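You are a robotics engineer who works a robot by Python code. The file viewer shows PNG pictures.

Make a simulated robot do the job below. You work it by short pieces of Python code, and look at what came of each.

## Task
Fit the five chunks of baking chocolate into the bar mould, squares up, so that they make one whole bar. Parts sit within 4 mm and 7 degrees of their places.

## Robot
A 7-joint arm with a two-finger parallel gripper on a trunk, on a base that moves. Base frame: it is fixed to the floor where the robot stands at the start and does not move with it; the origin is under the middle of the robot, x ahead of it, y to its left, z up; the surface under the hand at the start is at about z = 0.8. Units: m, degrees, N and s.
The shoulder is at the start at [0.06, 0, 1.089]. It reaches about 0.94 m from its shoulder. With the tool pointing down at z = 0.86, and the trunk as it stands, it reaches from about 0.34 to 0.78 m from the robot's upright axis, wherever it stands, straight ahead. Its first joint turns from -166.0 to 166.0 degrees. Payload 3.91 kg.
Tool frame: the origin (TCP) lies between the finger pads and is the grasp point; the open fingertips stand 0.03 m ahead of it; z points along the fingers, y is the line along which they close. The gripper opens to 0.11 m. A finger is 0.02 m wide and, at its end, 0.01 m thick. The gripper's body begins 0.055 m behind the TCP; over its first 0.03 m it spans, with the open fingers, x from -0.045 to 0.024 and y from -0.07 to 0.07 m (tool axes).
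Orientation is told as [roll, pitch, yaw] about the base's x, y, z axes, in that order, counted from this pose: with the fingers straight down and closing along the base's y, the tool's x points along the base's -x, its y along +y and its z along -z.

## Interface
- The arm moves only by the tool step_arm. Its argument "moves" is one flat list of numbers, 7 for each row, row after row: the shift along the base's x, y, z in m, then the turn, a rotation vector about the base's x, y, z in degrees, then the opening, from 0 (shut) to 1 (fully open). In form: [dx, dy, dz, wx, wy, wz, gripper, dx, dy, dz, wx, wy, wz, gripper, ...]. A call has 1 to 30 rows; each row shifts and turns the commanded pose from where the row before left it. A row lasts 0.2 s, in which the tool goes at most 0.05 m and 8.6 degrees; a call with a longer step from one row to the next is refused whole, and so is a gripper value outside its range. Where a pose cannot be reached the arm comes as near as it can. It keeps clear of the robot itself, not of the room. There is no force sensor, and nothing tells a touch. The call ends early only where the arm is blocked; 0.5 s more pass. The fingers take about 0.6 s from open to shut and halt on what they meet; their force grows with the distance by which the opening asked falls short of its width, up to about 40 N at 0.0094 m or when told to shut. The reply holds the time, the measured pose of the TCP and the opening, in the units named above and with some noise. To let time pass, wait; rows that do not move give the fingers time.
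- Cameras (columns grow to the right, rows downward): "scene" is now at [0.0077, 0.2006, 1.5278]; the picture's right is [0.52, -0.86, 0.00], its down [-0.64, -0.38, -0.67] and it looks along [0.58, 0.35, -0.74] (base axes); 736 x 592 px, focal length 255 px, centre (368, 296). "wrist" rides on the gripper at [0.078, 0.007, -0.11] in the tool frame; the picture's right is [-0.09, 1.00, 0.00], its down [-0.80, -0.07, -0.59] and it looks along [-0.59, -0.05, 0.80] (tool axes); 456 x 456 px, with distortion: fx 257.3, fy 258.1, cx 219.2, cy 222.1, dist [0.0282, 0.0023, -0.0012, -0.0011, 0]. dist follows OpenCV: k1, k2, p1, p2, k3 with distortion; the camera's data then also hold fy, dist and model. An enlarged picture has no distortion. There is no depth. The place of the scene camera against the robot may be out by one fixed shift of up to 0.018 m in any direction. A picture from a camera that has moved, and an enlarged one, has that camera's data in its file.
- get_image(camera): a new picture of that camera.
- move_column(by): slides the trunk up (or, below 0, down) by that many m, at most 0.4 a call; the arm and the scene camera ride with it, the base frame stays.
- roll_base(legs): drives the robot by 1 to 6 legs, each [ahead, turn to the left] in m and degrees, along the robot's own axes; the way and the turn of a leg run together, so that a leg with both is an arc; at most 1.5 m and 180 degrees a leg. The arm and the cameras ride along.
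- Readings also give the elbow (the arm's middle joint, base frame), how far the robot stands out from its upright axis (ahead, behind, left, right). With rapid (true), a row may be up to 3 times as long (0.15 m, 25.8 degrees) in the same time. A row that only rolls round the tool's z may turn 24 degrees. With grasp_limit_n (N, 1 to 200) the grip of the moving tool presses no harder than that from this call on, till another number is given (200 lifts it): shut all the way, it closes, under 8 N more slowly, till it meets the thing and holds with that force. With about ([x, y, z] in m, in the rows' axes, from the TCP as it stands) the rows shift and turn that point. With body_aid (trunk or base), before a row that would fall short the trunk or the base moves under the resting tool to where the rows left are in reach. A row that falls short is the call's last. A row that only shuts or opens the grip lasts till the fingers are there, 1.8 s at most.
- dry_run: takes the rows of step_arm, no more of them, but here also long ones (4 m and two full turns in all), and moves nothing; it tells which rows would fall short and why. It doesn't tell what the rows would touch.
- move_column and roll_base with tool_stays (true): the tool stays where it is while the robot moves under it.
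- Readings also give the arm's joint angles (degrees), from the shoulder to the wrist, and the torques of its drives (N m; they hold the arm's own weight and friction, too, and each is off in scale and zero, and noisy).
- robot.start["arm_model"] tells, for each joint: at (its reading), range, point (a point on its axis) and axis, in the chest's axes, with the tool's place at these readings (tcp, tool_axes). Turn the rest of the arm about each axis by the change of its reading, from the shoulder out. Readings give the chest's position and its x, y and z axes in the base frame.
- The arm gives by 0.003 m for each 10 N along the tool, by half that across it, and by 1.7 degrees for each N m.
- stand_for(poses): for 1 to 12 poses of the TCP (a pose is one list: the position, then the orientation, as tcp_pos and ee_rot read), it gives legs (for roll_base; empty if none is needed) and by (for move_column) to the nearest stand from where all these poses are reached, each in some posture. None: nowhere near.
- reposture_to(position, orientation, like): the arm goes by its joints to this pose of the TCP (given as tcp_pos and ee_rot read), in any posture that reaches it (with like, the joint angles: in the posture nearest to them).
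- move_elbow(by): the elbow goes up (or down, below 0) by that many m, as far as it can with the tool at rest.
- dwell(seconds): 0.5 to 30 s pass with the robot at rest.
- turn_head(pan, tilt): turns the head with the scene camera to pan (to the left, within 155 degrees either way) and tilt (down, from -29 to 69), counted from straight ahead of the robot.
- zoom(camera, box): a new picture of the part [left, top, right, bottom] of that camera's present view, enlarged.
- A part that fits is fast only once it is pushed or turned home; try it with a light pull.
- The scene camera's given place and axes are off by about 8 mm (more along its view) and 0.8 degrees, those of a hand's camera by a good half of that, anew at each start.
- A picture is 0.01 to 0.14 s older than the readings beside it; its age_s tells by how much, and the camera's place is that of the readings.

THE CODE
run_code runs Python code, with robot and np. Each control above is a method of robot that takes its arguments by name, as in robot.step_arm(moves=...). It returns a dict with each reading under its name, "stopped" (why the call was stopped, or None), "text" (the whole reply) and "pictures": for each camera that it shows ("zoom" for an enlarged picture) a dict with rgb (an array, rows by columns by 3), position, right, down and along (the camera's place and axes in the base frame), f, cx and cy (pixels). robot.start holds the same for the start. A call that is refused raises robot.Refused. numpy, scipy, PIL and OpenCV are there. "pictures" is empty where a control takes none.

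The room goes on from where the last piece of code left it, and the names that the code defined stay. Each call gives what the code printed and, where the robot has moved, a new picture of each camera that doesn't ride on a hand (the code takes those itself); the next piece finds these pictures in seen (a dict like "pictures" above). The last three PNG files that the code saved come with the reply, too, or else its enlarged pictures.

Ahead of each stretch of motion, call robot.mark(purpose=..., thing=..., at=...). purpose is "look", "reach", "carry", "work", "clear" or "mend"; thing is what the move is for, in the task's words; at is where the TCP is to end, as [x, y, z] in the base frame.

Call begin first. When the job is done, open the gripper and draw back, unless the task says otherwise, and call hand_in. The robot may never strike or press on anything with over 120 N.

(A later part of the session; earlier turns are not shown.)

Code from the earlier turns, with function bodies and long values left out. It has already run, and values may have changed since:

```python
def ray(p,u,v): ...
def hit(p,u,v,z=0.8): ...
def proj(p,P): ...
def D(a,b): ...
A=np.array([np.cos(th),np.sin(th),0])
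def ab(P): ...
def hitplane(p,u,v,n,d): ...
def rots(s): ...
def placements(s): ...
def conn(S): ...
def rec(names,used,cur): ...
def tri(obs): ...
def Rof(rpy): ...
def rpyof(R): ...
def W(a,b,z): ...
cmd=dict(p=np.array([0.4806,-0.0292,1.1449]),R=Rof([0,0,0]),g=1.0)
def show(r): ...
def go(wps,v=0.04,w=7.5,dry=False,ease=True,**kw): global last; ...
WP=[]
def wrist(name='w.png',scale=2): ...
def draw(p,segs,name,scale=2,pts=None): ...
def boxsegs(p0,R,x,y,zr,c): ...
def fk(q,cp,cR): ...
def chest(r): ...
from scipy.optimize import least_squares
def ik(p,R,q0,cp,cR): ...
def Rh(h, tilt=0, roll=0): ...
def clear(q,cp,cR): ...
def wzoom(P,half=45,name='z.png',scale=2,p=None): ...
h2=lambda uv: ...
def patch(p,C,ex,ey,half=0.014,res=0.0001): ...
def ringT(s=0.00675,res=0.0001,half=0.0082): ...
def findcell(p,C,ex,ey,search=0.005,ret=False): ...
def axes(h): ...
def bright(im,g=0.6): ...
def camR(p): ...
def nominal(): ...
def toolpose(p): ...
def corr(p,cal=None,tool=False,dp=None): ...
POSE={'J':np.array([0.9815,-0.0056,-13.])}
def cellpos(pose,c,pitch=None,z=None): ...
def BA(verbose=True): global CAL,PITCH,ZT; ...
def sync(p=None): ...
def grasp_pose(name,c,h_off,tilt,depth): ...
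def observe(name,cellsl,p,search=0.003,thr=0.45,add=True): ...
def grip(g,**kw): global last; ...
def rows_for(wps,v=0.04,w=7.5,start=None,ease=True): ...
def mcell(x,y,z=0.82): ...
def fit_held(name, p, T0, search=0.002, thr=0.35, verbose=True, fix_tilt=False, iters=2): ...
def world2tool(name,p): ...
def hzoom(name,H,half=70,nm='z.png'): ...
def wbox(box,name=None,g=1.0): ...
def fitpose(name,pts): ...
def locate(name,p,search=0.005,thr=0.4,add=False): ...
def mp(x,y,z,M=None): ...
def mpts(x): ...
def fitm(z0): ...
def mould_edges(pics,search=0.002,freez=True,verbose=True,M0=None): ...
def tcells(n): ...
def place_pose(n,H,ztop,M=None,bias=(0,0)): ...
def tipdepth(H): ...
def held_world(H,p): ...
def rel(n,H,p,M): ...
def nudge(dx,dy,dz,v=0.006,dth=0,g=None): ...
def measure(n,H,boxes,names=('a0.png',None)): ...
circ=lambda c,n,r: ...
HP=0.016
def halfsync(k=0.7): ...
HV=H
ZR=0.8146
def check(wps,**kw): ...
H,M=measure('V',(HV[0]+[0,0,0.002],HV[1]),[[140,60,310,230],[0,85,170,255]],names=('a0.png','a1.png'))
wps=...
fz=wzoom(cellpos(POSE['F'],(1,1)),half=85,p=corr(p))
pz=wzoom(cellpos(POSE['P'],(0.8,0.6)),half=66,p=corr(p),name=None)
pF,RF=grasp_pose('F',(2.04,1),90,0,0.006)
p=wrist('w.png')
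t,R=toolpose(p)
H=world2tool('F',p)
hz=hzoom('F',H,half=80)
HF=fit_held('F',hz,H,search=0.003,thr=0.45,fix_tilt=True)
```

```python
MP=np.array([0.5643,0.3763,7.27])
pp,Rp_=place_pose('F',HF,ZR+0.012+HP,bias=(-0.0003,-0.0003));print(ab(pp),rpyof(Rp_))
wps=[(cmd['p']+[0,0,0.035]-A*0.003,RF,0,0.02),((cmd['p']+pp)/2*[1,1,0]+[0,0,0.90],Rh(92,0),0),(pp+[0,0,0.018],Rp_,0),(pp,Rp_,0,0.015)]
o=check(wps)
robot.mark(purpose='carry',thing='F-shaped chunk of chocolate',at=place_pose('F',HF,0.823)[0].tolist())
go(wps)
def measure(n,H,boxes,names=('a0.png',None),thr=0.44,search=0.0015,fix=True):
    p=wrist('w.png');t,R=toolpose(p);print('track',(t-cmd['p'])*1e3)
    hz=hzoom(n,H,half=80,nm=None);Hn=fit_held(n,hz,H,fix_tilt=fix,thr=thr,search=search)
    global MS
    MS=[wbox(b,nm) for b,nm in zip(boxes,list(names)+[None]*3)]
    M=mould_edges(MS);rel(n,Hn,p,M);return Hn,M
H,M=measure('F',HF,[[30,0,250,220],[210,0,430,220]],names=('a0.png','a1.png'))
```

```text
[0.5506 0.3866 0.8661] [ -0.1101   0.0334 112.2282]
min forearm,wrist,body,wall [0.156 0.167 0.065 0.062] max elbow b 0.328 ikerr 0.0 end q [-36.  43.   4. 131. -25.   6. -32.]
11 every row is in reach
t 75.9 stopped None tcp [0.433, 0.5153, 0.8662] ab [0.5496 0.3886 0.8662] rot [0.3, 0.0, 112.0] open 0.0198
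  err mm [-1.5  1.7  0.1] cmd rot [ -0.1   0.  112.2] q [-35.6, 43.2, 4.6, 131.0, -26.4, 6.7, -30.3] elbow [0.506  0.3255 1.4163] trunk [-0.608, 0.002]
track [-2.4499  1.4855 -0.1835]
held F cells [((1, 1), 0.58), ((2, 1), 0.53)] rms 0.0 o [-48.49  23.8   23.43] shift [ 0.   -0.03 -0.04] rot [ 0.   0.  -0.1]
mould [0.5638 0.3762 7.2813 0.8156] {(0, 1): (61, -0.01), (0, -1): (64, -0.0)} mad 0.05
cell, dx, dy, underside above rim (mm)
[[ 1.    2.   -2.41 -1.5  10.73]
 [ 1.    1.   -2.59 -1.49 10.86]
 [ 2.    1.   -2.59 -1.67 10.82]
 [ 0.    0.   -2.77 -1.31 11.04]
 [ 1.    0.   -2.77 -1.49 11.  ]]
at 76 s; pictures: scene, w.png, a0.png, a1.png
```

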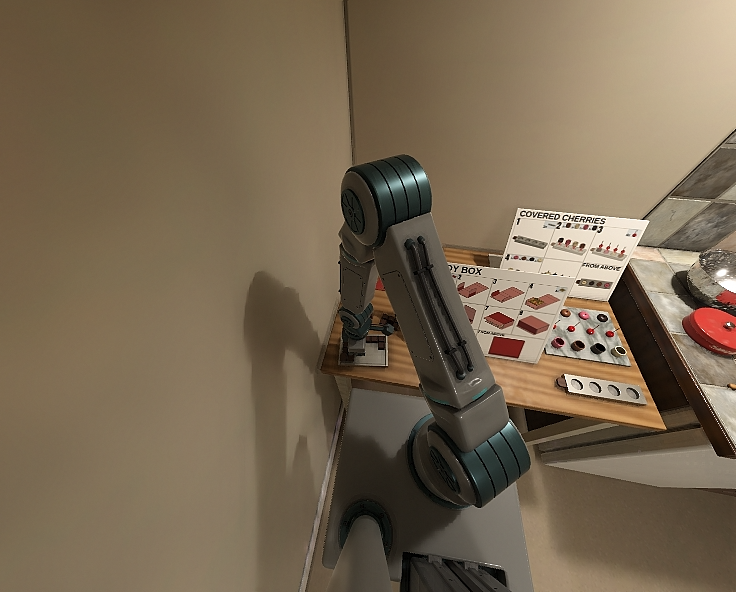

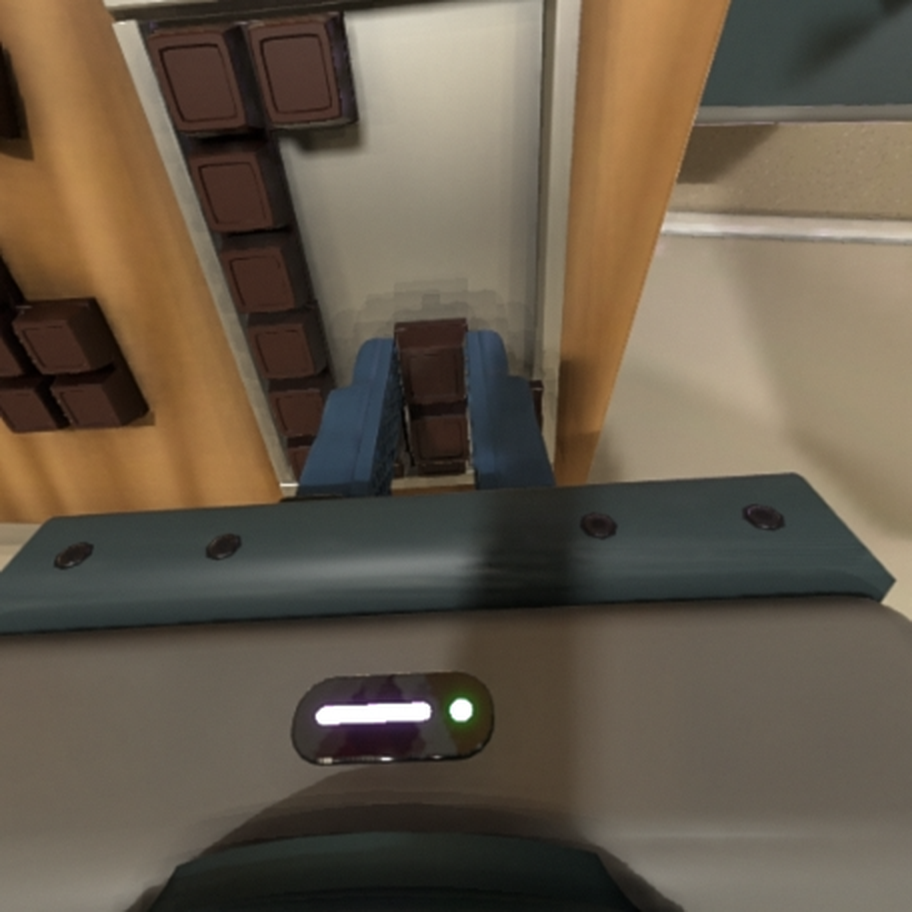

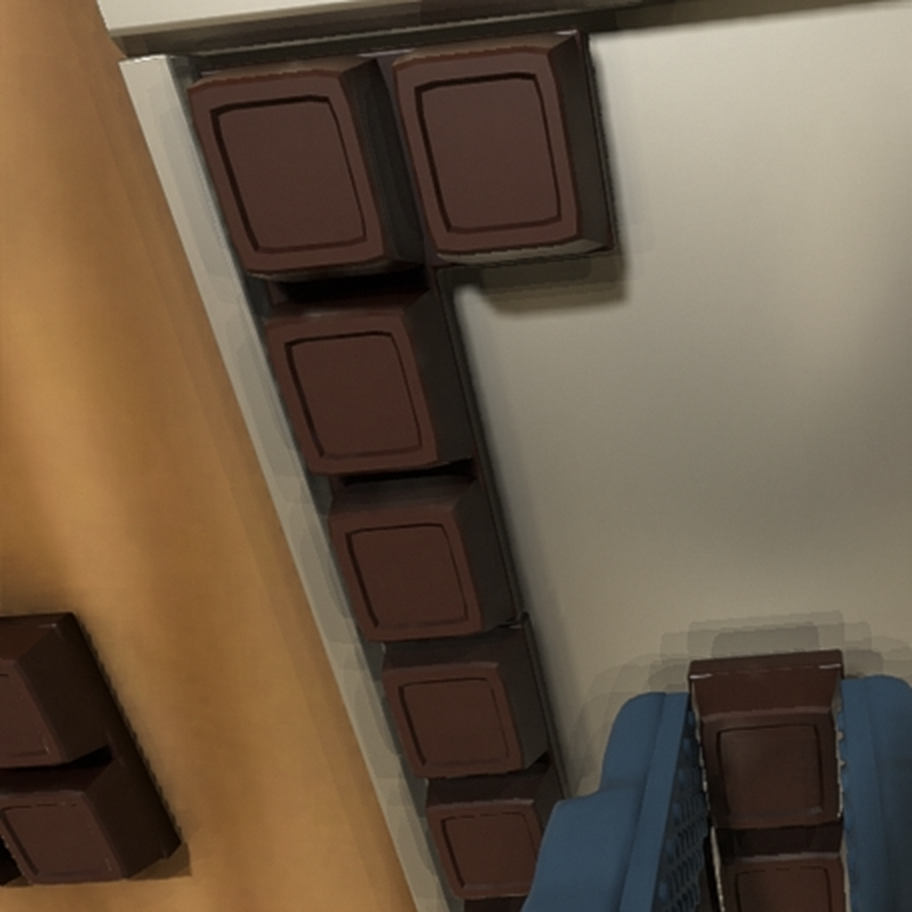

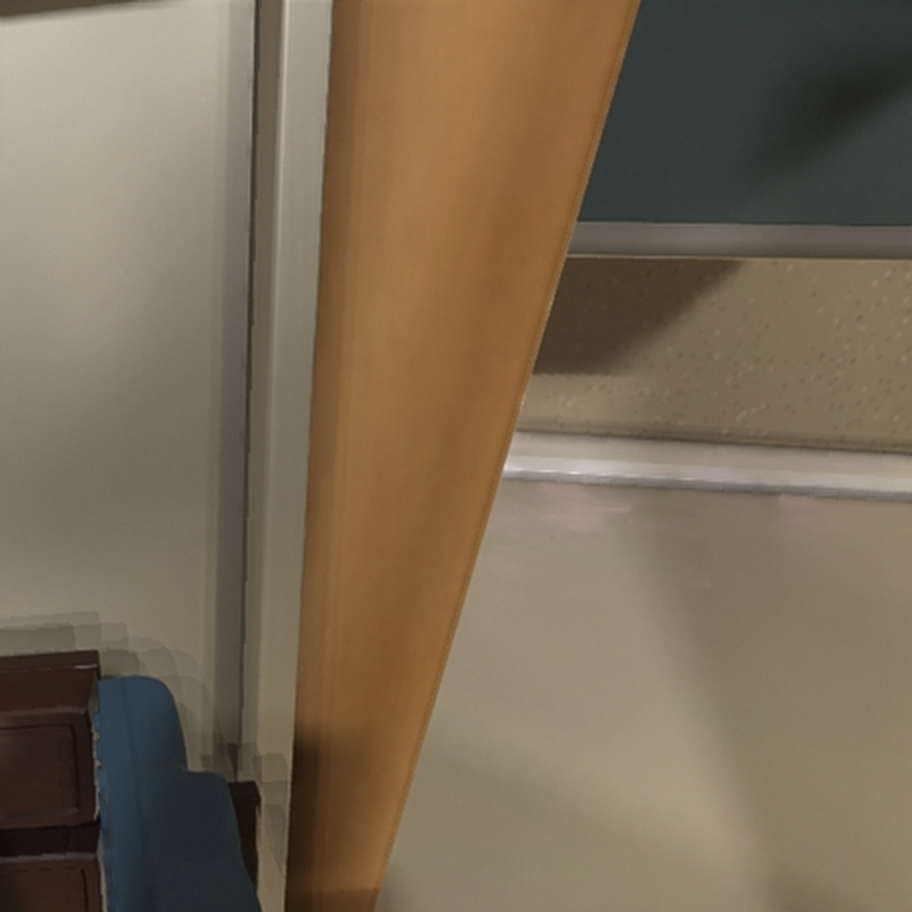

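```python
def placed(names,pics,M,zt=None,thr=0.42,search=0.0025,verbose=True):
    ex,ey=axes(M[2]);zt=M[3]+0.008 if zt is None else zt;out={}
    for n in names:
        rows=[]
        for tc in tcells(n):
            C=mp((tc[0]-2.5)*0.024,(tc[1]-1.5)*0.024,zt,M[:3]);best=None
            for p in pics:
                q=corr(p);uv=proj(q,[C+a*ex+b*ey for a in(-.008,.008) for b in(-.008,.008)])
                if uv.min()<0 or uv.max()>455: continue
                uv,mx,Cn=findcell(q,C,ex,ey,search=search)
                if mx>thr and(best is None or mx>best[0]): best=(mx,Cn,q,uv)
            if best: rows.append((tc,*best))
        out[n]=rows
        if verbose:
            print(n,[(tc,round(mx,2),round(float((Cn-mp((tc[0]-2.5)*0.024,(tc[1]-1.5)*0.024,zt,M[:3]))@ex*1e3),2),round(float((Cn-mp((tc[0]-2.5)*0.024,(tc[1]-1.5)*0.024,zt,M[:3]))@ey*1e3),2)) for tc,mx,Cn,_,_ in rows])
        if verbose and len(rows)>=2:
            def f(x):
                c0=np.mean(tcells(n),0);e1,e2=axes(M[2]+x[3])
                O=mp((c0[0]-2.5)*0.024+x[0]*1e-3,(c0[1]-1.5)*0.024+x[1]*1e-3,M[3]+x[2]*1e-3,M[:3])
                return np.ravel([proj(q,O+0.024*((tc[0]-c0[0])*e1+(tc[1]-c0[1])*e2))[0]-uv for tc,_,_,q,uv in rows])
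            s=least_squares(f,[0,0,8,0]);print('   free fit dx,dy,top above rim,dth',s.x.round(2),'rms',np.sqrt(np.mean(s.fun**2)).round(2))
    return out
ex_=[wbox([70,0,180,110]),wbox([90,90,220,220])]
_=placed('JV',ex_,M)
```

```text
J [((5, 2), 0.6, -0.67, 0.69), ((5, 3), 0.58, -0.62, 0.79), ((3, 3), 0.56, -0.58, 0.88)]
   free fit dx,dy,top above rim,dth [-0.62  0.77  8.05 -0.18] rms 0.24
V [((1, 3), 0.49, 0.11, 0.44), ((2, 3), 0.53, 0.14, 0.34)]
   free fit dx,dy,top above rim,dth [ 0.17  0.41  8.2  -0.25] rms 0.0
at 76 s; pictures: 165_zoom.png, 166_zoom.png
```

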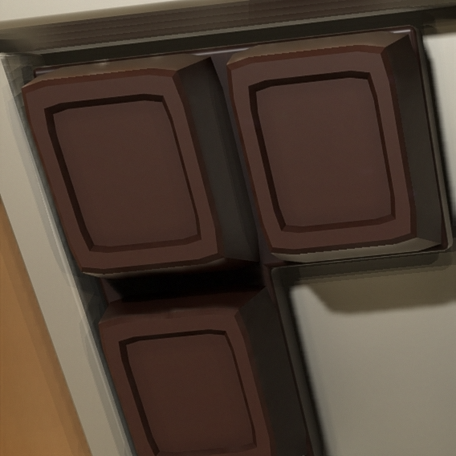

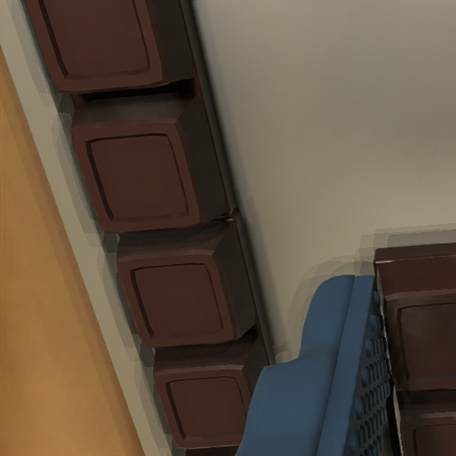

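```python
nudge(2.5,1.4,-9.8,v=0.005,dth=0.25)
H,M=measure('F',H,[[30,0,250,220],[200,0,420,220]],names=('a0.png',None))
ex_=[wbox([55,0,185,130]),wbox([80,100,210,230])]
_=placed('JV',ex_,M)
```

```text
t 77.0 stopped None tcp [0.4358, 0.5132, 0.8555] ab [0.5518 0.3858 0.8555] rot [0.1, 0.0, 112.2] open 0.0198
  err mm [-0.9  1.4 -0.8] cmd rot [ -0.1   0.  112.5] q [-36.5, 44.8, 3.3, 130.7, -26.8, 5.1, -30.3] elbow [0.5099 0.3315 1.408 ] trunk [-0.608, 0.002]
track [-0.7176  1.6153 -0.9057]
held F cells [((1, 1), 0.59), ((2, 1), 0.54)] rms 0.0 o [-48.49  23.79  23.44] shift [-0.01 -0.01  0.01] rot [-0.   -0.   -0.01]
mould [0.565  0.3764 7.2628 0.8149] {(0, 1): (57, -0.0), (0, -1): (60, -0.0)} mad 0.051
cell, dx, dy, underside above rim (mm)
[[1.   2.   0.45 0.31 1.07]
 [1.   1.   0.42 0.31 1.08]
 [2.   1.   0.42 0.27 1.02]
 [0.   0.   0.38 0.34 1.15]
 [1.   0.   0.38 0.31 1.09]]
J [((5, 2), 0.59, -0.14, 0.68), ((5, 3), 0.57, -0.1, 0.77), ((4, 3), 0.56, -0.03, 0.82), ((3, 3), 0.56, -0.08, 0.87)]
   free fit dx,dy,top above rim,dth [-0.08  0.76  8.06 -0.19] rms 0.23
V [((1, 3), 0.45, 0.58, 0.56), ((2, 3), 0.53, 0.63, 0.32)]
   free fit dx,dy,top above rim,dth [ 0.66  0.53  8.34 -0.57] rms 0.0
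at 77 s; pictures: scene, w.png, a0.png
```

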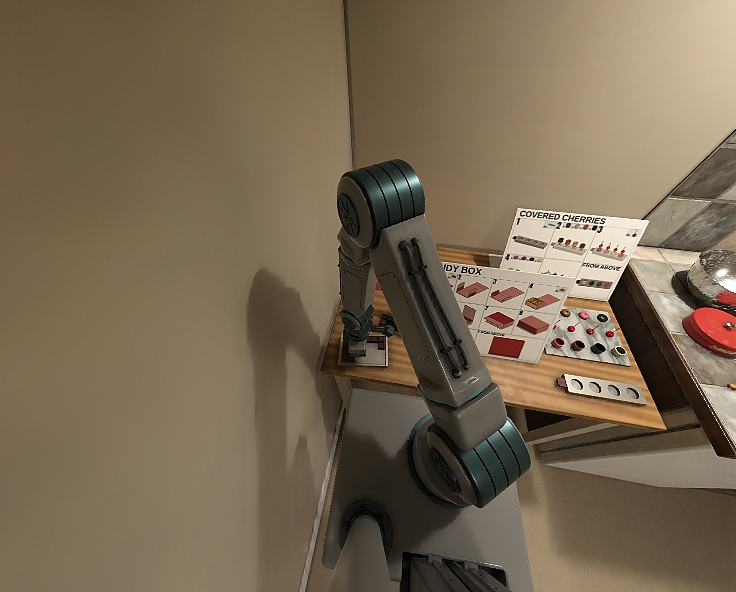

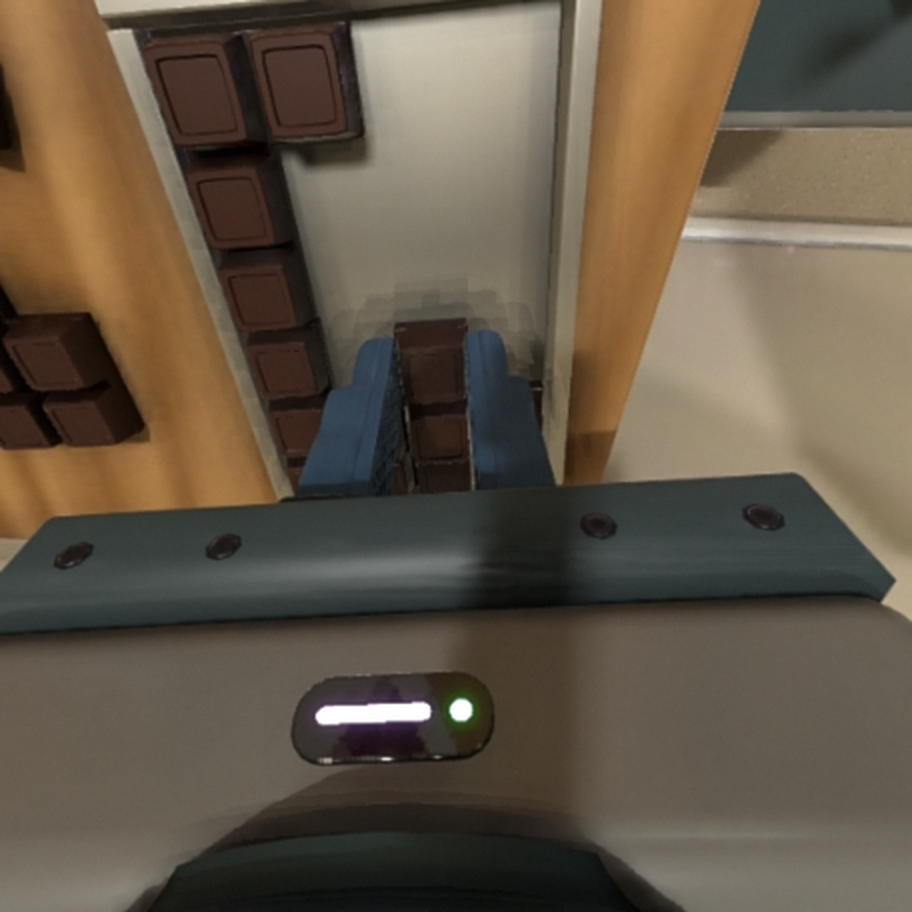

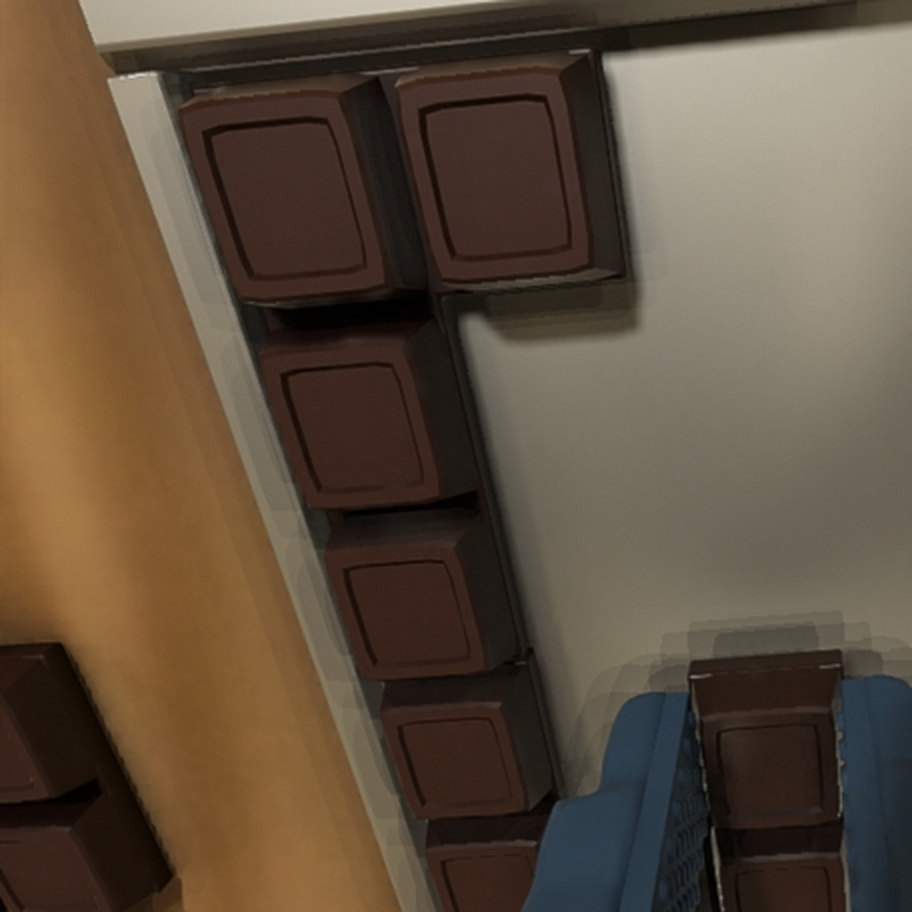

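```python
nudge(0.1,0.1,-7.8,v=0.004)
H,M=measure('F',H,[[30,0,250,220],[200,0,420,220]],names=('a0.png',None),fix=False)
ex_=[wbox([55,0,185,130]),wbox([80,100,210,230])]
_=placed('JV',ex_,M)
```

```text
t 77.9 stopped None tcp [0.4361, 0.5129, 0.8484] ab [0.552  0.3854 0.8484] rot [0.1, 0.0, 112.2] open 0.0198
  err mm [-0.7  1.1 -0.1] cmd rot [ -0.1   0.  112.5] q [-37.0, 46.1, 2.6, 130.2, -26.9, 4.2, -30.2] elbow [0.5156 0.3347 1.3997] trunk [-0.608, 0.002]
track [ 0.0023  2.2263 -0.4842]
held F cells [((1, 1), 0.6), ((2, 1), 0.55)] rms 0.0 o [-48.48  23.8   23.41] shift [ 0.01  0.01 -0.02] rot [0.01 0.02 0.02]
mould [0.5651 0.3764 7.2849 0.8153] {(0, 1): (54, -0.0), (0, -1): (57, 0.0)} mad 0.002
cell, dx, dy, underside above rim (mm)
[[ 1.    2.    0.37  1.22 -6.88]
 [ 1.    1.    0.33  1.22 -6.83]
 [ 2.    1.    0.33  1.18 -6.78]
 [ 0.    0.    0.29  1.26 -6.84]
 [ 1.    0.    0.29  1.22 -6.79]]
J [((5, 2), 0.58, -0.36, 0.76), ((5, 3), 0.56, -0.3, 0.87), ((4, 3), 0.56, -0.24, 0.89), ((3, 3), 0.56, -0.29, 0.91)]
   free fit dx,dy,top above rim,dth [-0.3   0.85  8.03 -0.17] rms 0.26
V [((2, 3), 0.54, 0.51, 0.85)]
at 78 s; pictures: scene, w.png, a0.png
```

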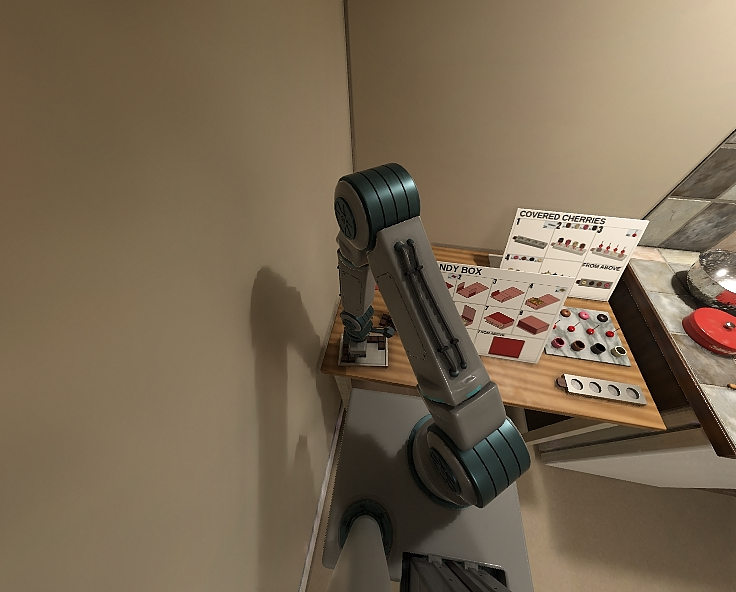

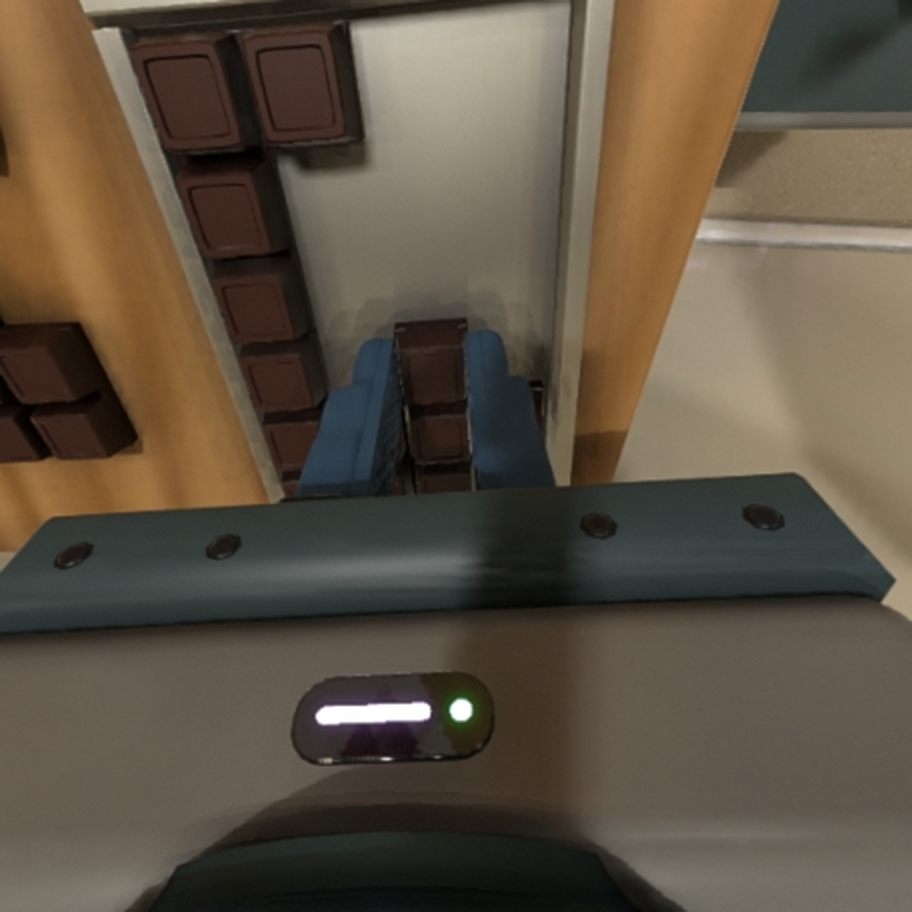

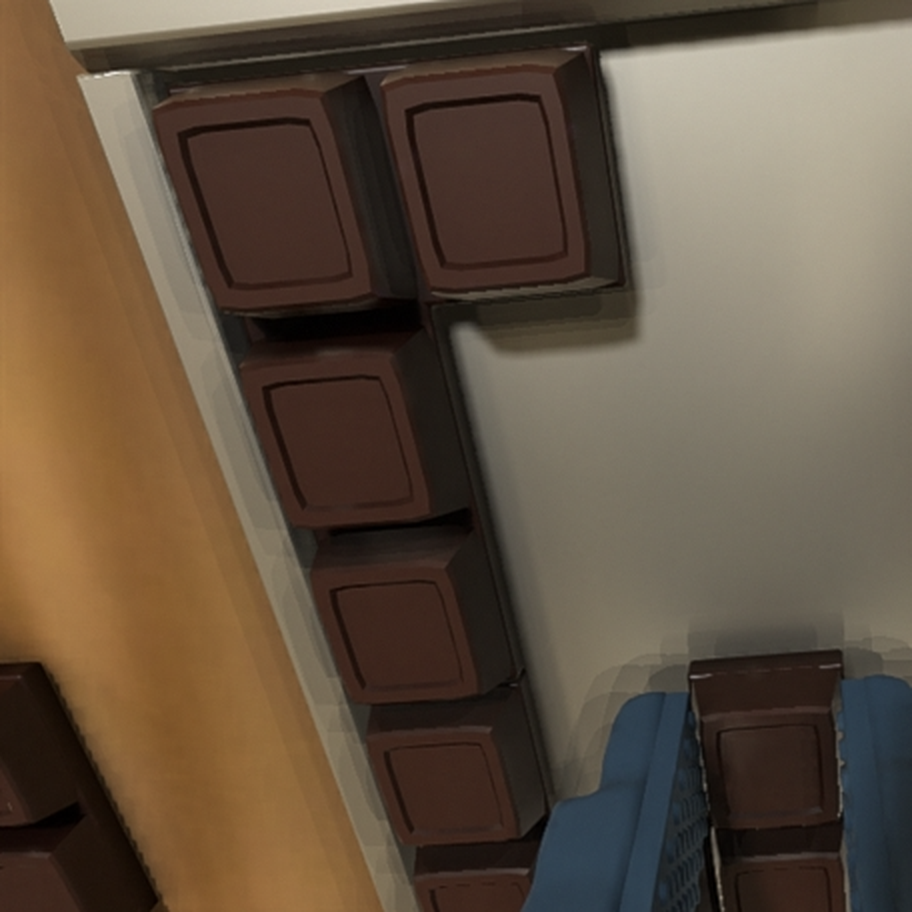

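```python
nudge(-0.9,-1.0,-0.2,v=0.004)
H,M=measure('F',H,[[30,0,250,220],[200,0,420,220]],names=('a0.png',None))
ex_=[wbox([55,0,185,130]),wbox([80,100,210,230],'a1.png')]
_=placed('JV',ex_,M)
```

```text
t 78.4 stopped None tcp [0.4353, 0.5127, 0.8486] ab [0.5512 0.3855 0.8486] rot [0.1, 0.0, 112.2] open 0.0198
  err mm [-0.3  0.4  0.3] cmd rot [ -0.1   0.  112.5] q [-37.1, 46.1, 2.6, 130.3, -26.9, 4.0, -30.2] elbow [0.5116 0.3369 1.3999] trunk [-0.608, 0.002]
track [ 0.9681  0.8262 -0.8736]
held F cells [((1, 1), 0.6), ((2, 1), 0.55)] rms 0.0 o [-48.49  23.8   23.42] shift [-0.01 -0.01  0.01] rot [-0.   -0.   -0.02]
mould [0.5654 0.3764 7.2156 0.8149] {(0, 1): (53, 0.0), (0, -1): (57, 0.01)} mad 0.049
cell, dx, dy, underside above rim (mm)
[[ 1.    2.    1.03  0.21 -6.88]
 [ 1.    1.    1.    0.21 -6.86]
 [ 2.    1.    1.    0.17 -6.9 ]
 [ 0.    0.    0.96  0.25 -6.79]
 [ 1.    0.    0.96  0.21 -6.83]]
J [((5, 2), 0.59, 0.25, 0.71), ((5, 3), 0.57, 0.31, 0.8), ((4, 3), 0.56, 0.4, 0.84), ((3, 3), 0.55, 0.33, 0.89)]
   free fit dx,dy,top above rim,dth [ 0.32  0.81  8.   -0.2 ] rms 0.26
V [((2, 3), 0.52, 1.07, 0.86)]
at 78 s; pictures: scene, w.png, a0.png, a1.png
```

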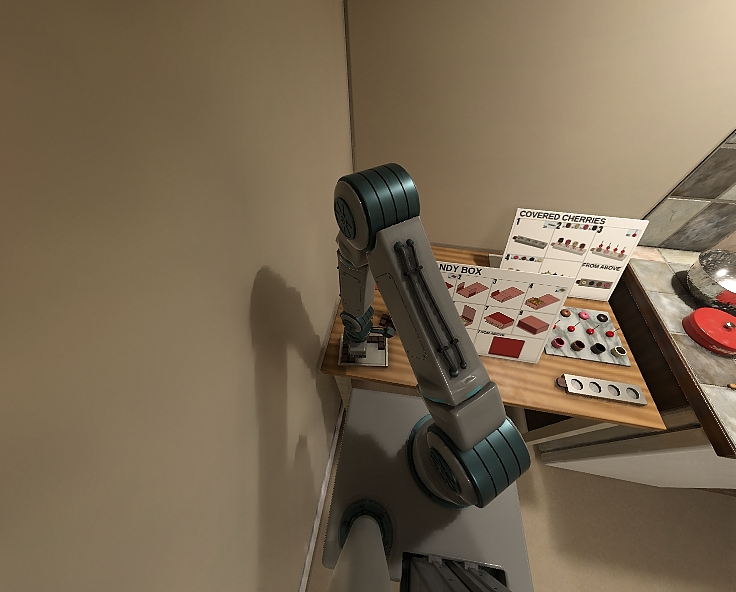

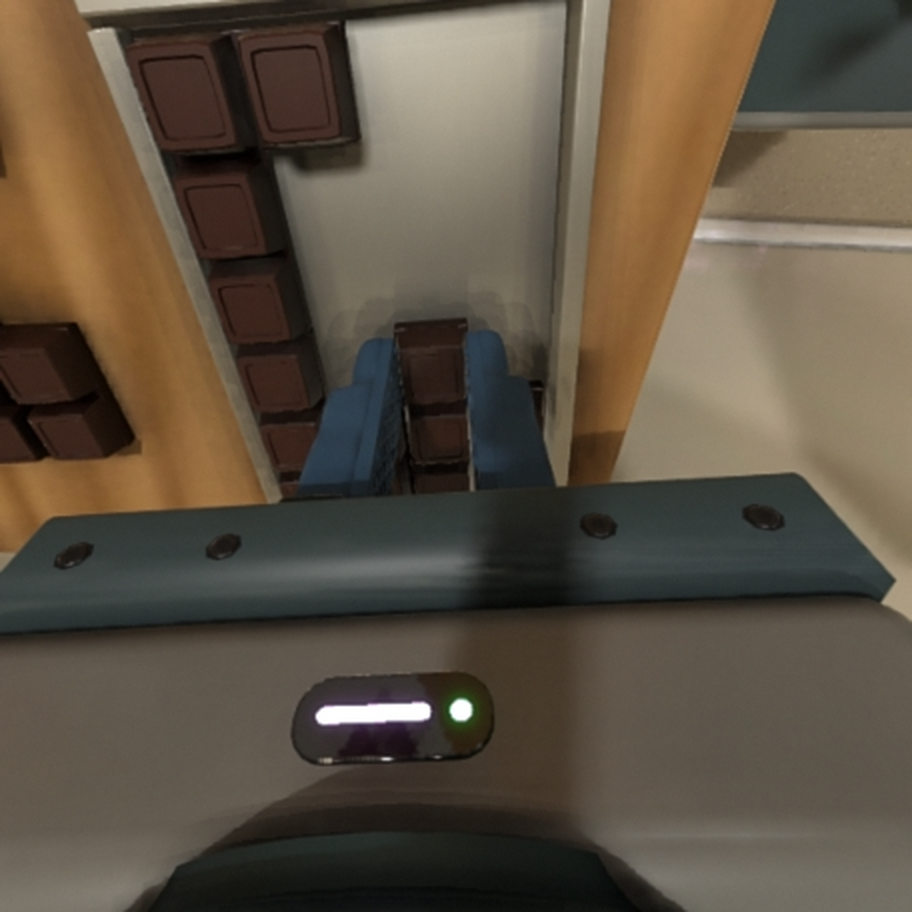

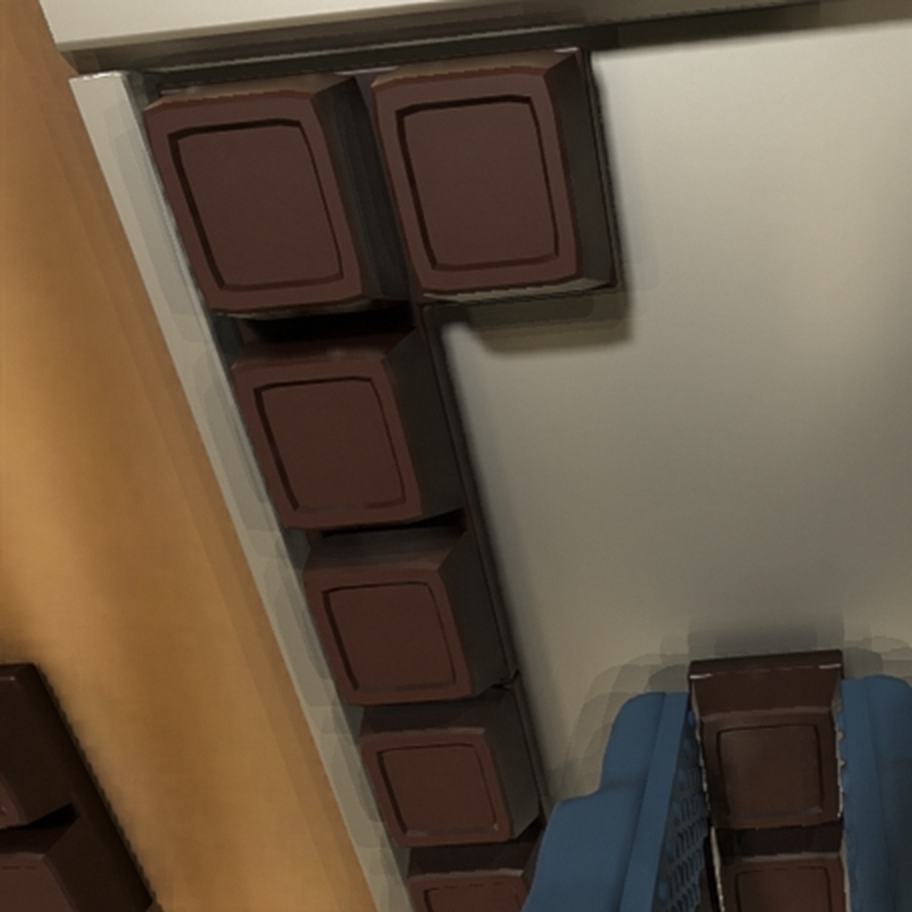

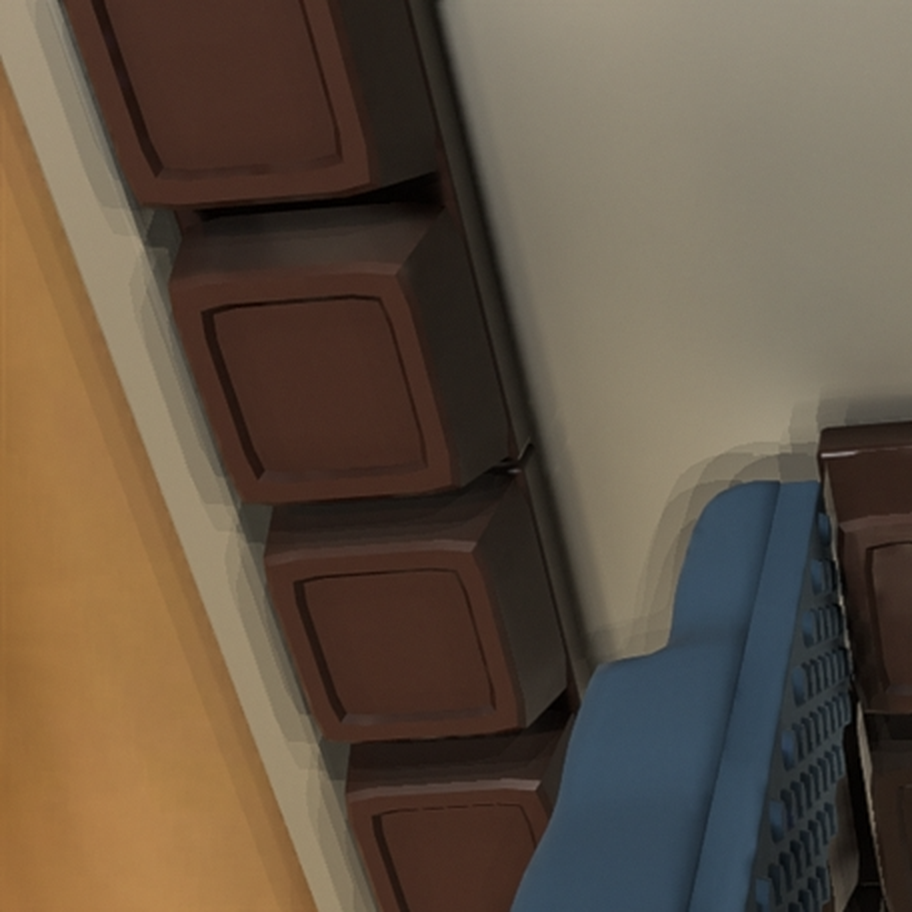

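```python
nudge(-1.1,0,-0.2,v=0.004)
robot.mark(purpose='clear',thing='F-shaped chunk of chocolate',at=(cmd['p']+[0,0,0.035]).tolist())
grip(0.29)
p=wrist('w.png')
MS=[wbox([30,0,250,220]),wbox([200,0,420,220])];M=mould_edges(MS)
ex_=[wbox([55,0,185,130]),wbox([80,100,210,230]),wbox([160,130,290,260],'a1.png')]
_=placed('JVF',ex_,M)
pP,RP=grasp_pose('P',(0.5,0.5),90,0,0.006)
wps=[(cmd['p']+[0,0,0.03],cmd['R'],0.29,0.02),((cmd['p']+pP)/2*[1,1,0]+[0,0,0.89],RP,0.5),(pP+[0,0,0.028],RP,0.62,0.03)]
o=check(wps)
```

```text
t 79.0 stopped None tcp [0.4351, 0.5121, 0.8477] ab [0.5508 0.3849 0.8477] rot [0.1, 0.1, 112.2] open 0.0198
  err mm [-0.1 -1.2 -0.4] cmd rot [ -0.1   0.  112.5] q [-37.4, 46.1, 2.5, 130.3, -26.8, 4.1, -30.0] elbow [0.5131 0.341  1.3972] trunk [-0.608, 0.002]
t 79.6 stopped None tcp [0.4353, 0.5149, 0.8486] ab [0.5517 0.3876 0.8486] rot [0.1, 0.1, 112.2] open 0.0316
  err mm [0.1 1.6 0.5] cmd rot [ -0.1   0.  112.5] q [-37.5, 46.2, 2.6, 130.1, -26.7, 4.3, -30.0] elbow [0.5121 0.3404 1.3988] trunk [-0.608, 0.002]
mould [0.5638 0.3762 7.2878 0.8158] {(0, 1): (54, -0.0), (0, -1): (54, -0.0)} mad 0.002
J [((5, 2), 0.58, -0.11, 0.72), ((5, 3), 0.56, -0.06, 0.83), ((4, 3), 0.57, 0.01, 0.86), ((3, 3), 0.55, -0.02, 0.89)]
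   free fit dx,dy,top above rim,dth [-0.05  0.83  8.   -0.18] rms 0.28
V [((2, 3), 0.54, 0.46, 0.81)]
F [((1, 1), 0.55, -0.56, -0.44), ((2, 1), 0.56, -0.43, -0.43)]
   free fit dx,dy,top above rim,dth [-0.03 -0.49  8.75  0.02] rms 0.0
min forearm,wrist,body,wall [0.187 0.175 0.075 0.057] max elbow b 0.331 ikerr 0.0 end q [-21.  51.  13. 107. -25.  25. -43.]
7 every row is in reach
at 80 s; pictures: scene, w.png, a1.png
```

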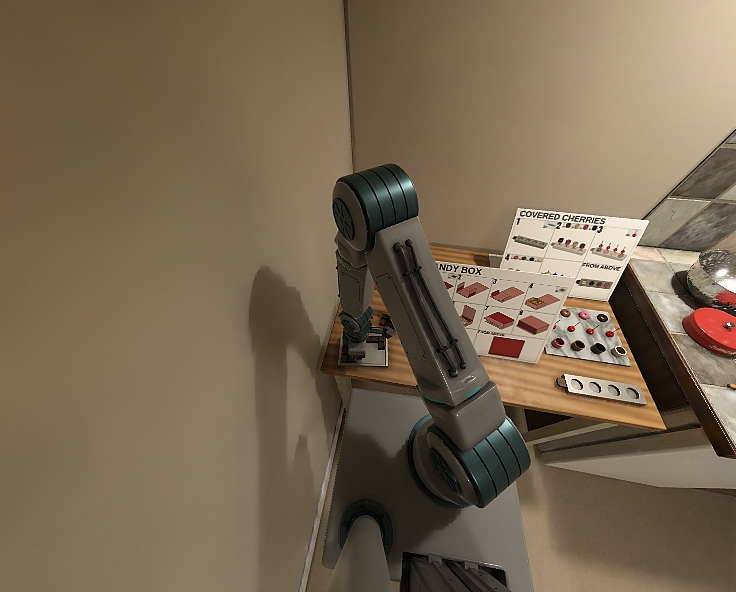

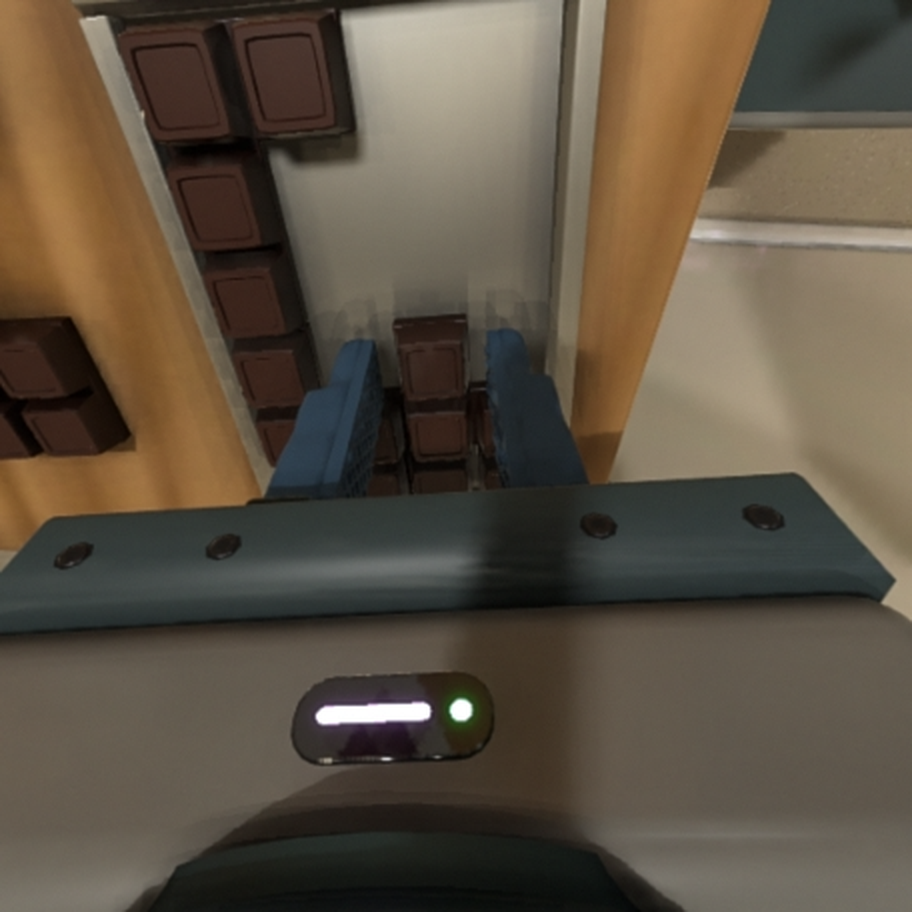

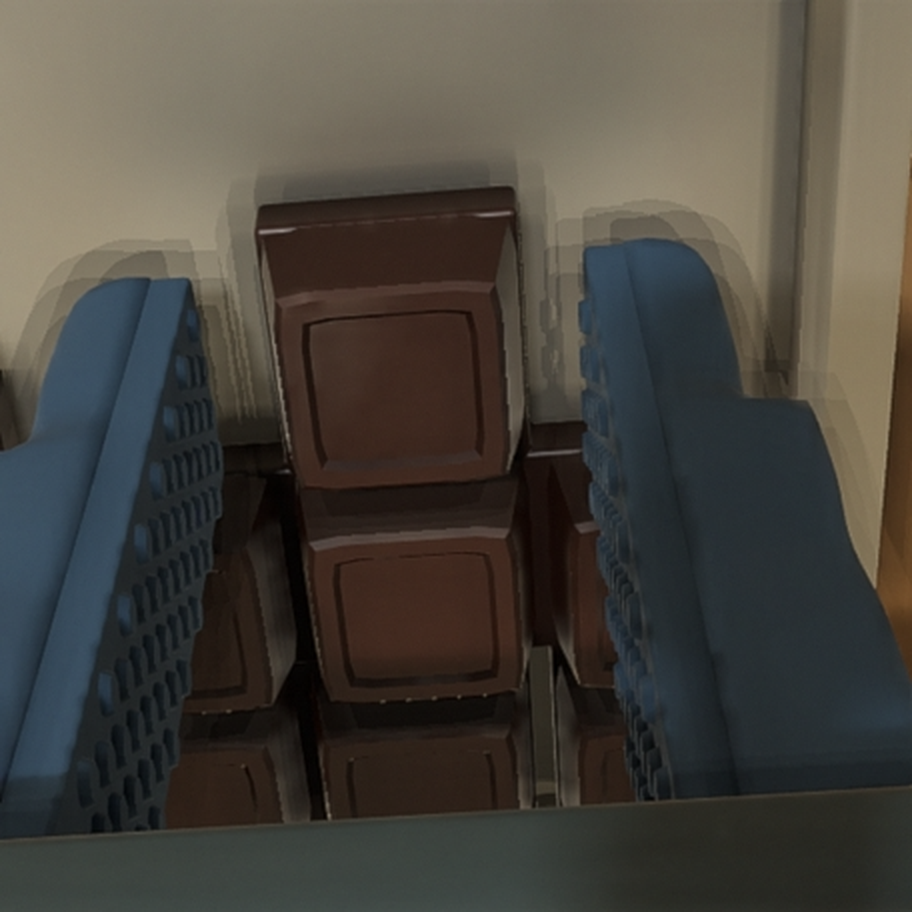

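```python
robot.mark(purpose='reach',thing='P-shaped chunk of chocolate',at=pP.tolist())
go(wps)
p=wrist('w.png');t,R=toolpose(p);print('track',(t-cmd['p'])*1e3)
pz=wzoom(cellpos(POSE['P'],(0.8,0.6)),half=80,p=corr(p));obP=locate('P',pz,search=0.004)
uz=wzoom(cellpos(POSE['U'],(1,0.6)),half=85,p=corr(p),name=None);obU=locate('U',uz,search=0.003)
```

```text
t 82.0 stopped None tcp [0.5639, 0.5732, 0.8684] ab [0.6909 0.4113 0.8684] rot [0.1, -0.1, 110.8] open 0.0681
  err mm [1.1 1.  0.3] cmd rot [  0.   0. 111.] q [-20.6, 50.8, 13.3, 106.9, -24.6, 25.3, -43.0] elbow [0.5708 0.2787 1.3763] trunk [-0.608, 0.002]
track [1.0842 0.0791 0.7962]
P [0.6761 0.4212 6.2297] 5 res mm [0.02 0.01 0.02 0.02 0.04]
U too few 0
at 82 s; pictures: scene, w.png, z.png
```

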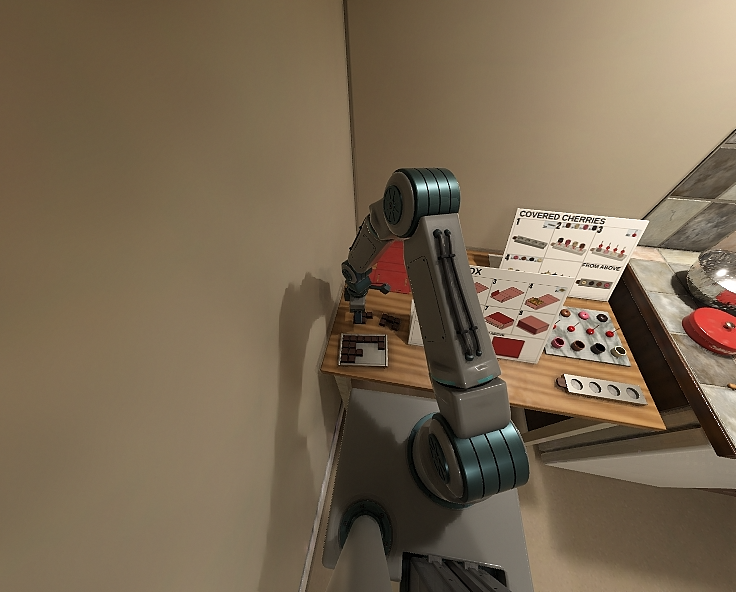

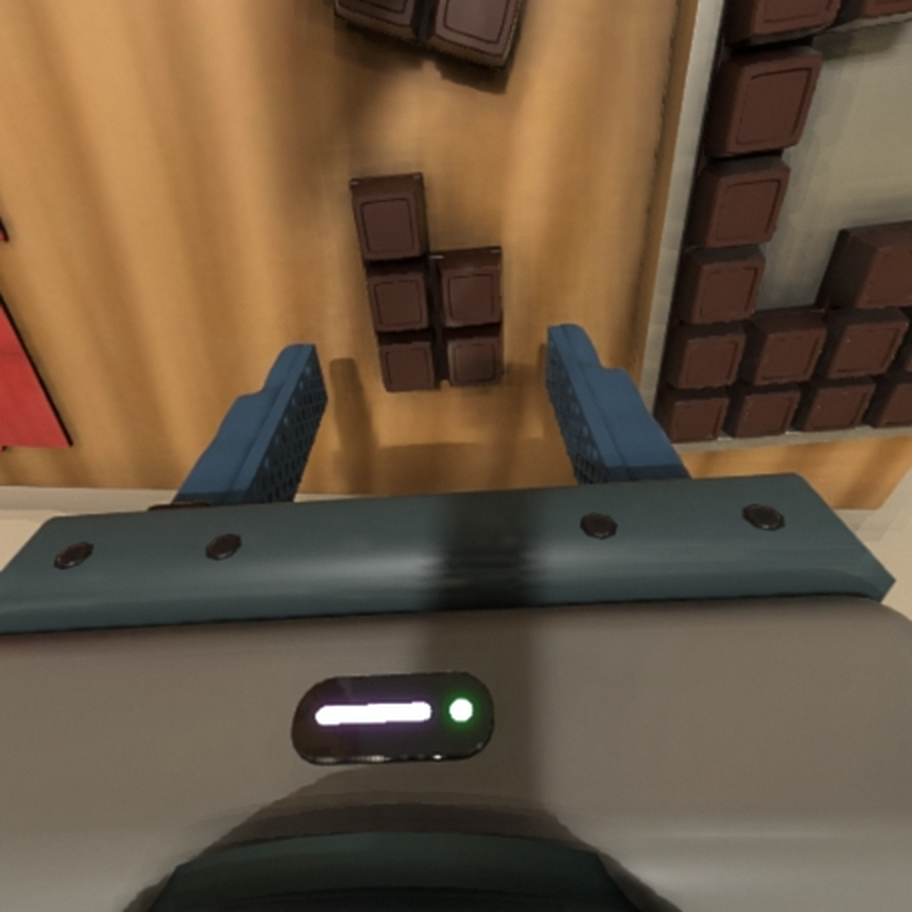

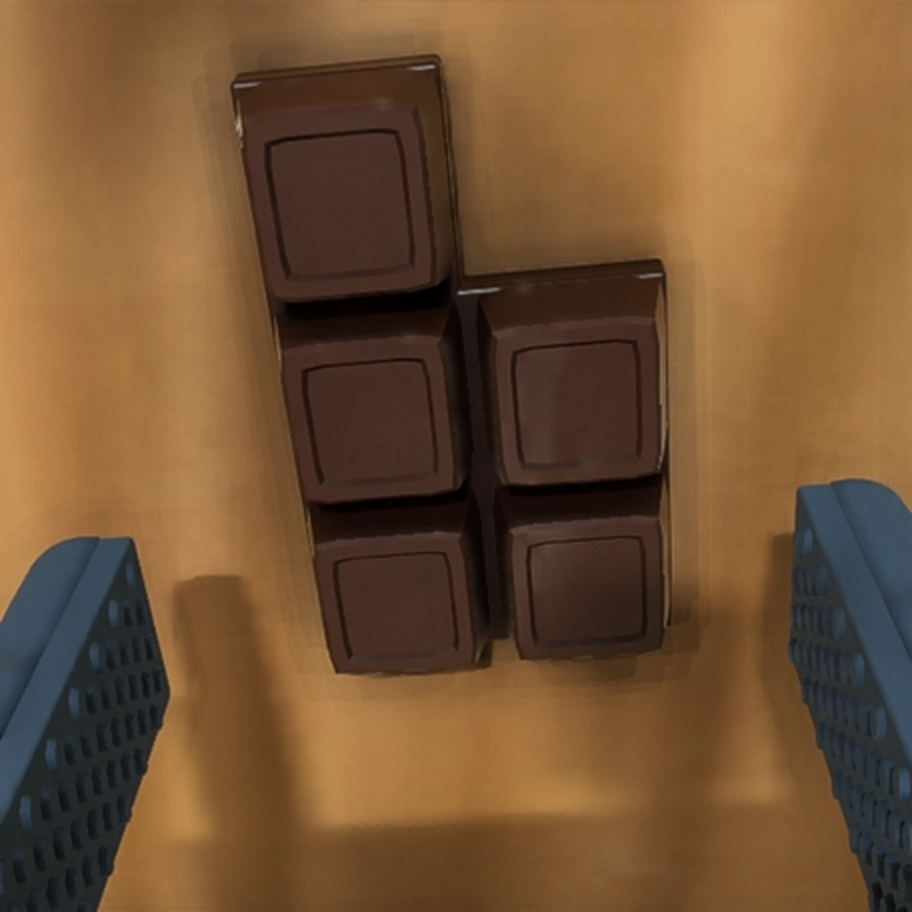

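```python
halfsync(0.5)
pP,RP=grasp_pose('P',(0.5,0.5),90,0,0.006)
Rpl=Rh(MP[2]+180,0);ppl=mcell(4.5,0.5,0.822-0.006+0.03)
o=check([(pP,RP,0.55),(pP+[0,0,0.04],RP,0),((pP+ppl)/2*[1,1,0]+[0,0,0.90],Rh(140,0),0),(ppl+[0,0,0.035],Rpl,0),(ppl,Rpl,0)],w=8.0)
if o[:,8].max()<0.5:
    go([(pP,RP,0.54)],v=0.012)
    grip(0.0,grasp_limit_n=18)
    p=wrist('w.png');t,R=toolpose(p);print('track',(t-cmd['p'])*1e3)
    H=world2tool('P',p);hz=hzoom('P',H,half=80);HPp=fit_held('P',hz,H,search=0.003,thr=0.45,fix_tilt=True);print(tipdepth(HPp))
```

```text
min forearm,wrist,body,wall [0.182 0.157 0.061 0.051] max elbow b 0.342 ikerr 0.0 end q [-40.  46.  -8. 137. -64.  -6. -87.]
15 every row is in reach
t 83.3 stopped None tcp [0.5616, 0.5725, 0.8388] ab [0.6885 0.4113 0.8388] rot [0.4, 0.1, 110.9] open 0.0595
  err mm [-1.   0.4 -1.3] cmd rot [  0.    0.  110.9] q [-21.8, 54.5, 11.8, 105.8, -25.5, 22.6, -42.1] elbow [0.5807 0.2862 1.36  ] trunk [-0.608, 0.002]
t 84.8 stopped None tcp [0.5617, 0.5726, 0.8389] ab [0.6886 0.4113 0.8389] rot [0.4, 0.1, 110.9] open 0.0449
  err mm [-0.9  0.5 -1.2] cmd rot [  0.    0.  110.9] q [-21.8, 54.5, 11.8, 105.7, -25.5, 22.7, -42.1] elbow [0.5807 0.2862 1.36  ] trunk [-0.608, 0.002]
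track [-0.4174  0.5392 -1.8258]
held P cells [((0, 1), 0.54), ((1, 1), 0.57), ((2, 1), 0.6), ((0, 0), 0.63), ((1, 0), 0.62)] rms 0.055 o [-12.4   12.05  22.79] shift [-0.96  0.34  0.62] rot [-0.06 -0.09  0.02]
[7.28, 7.19, 7.23, 7.14]
at 85 s; pictures: scene, w.png, z.png
```

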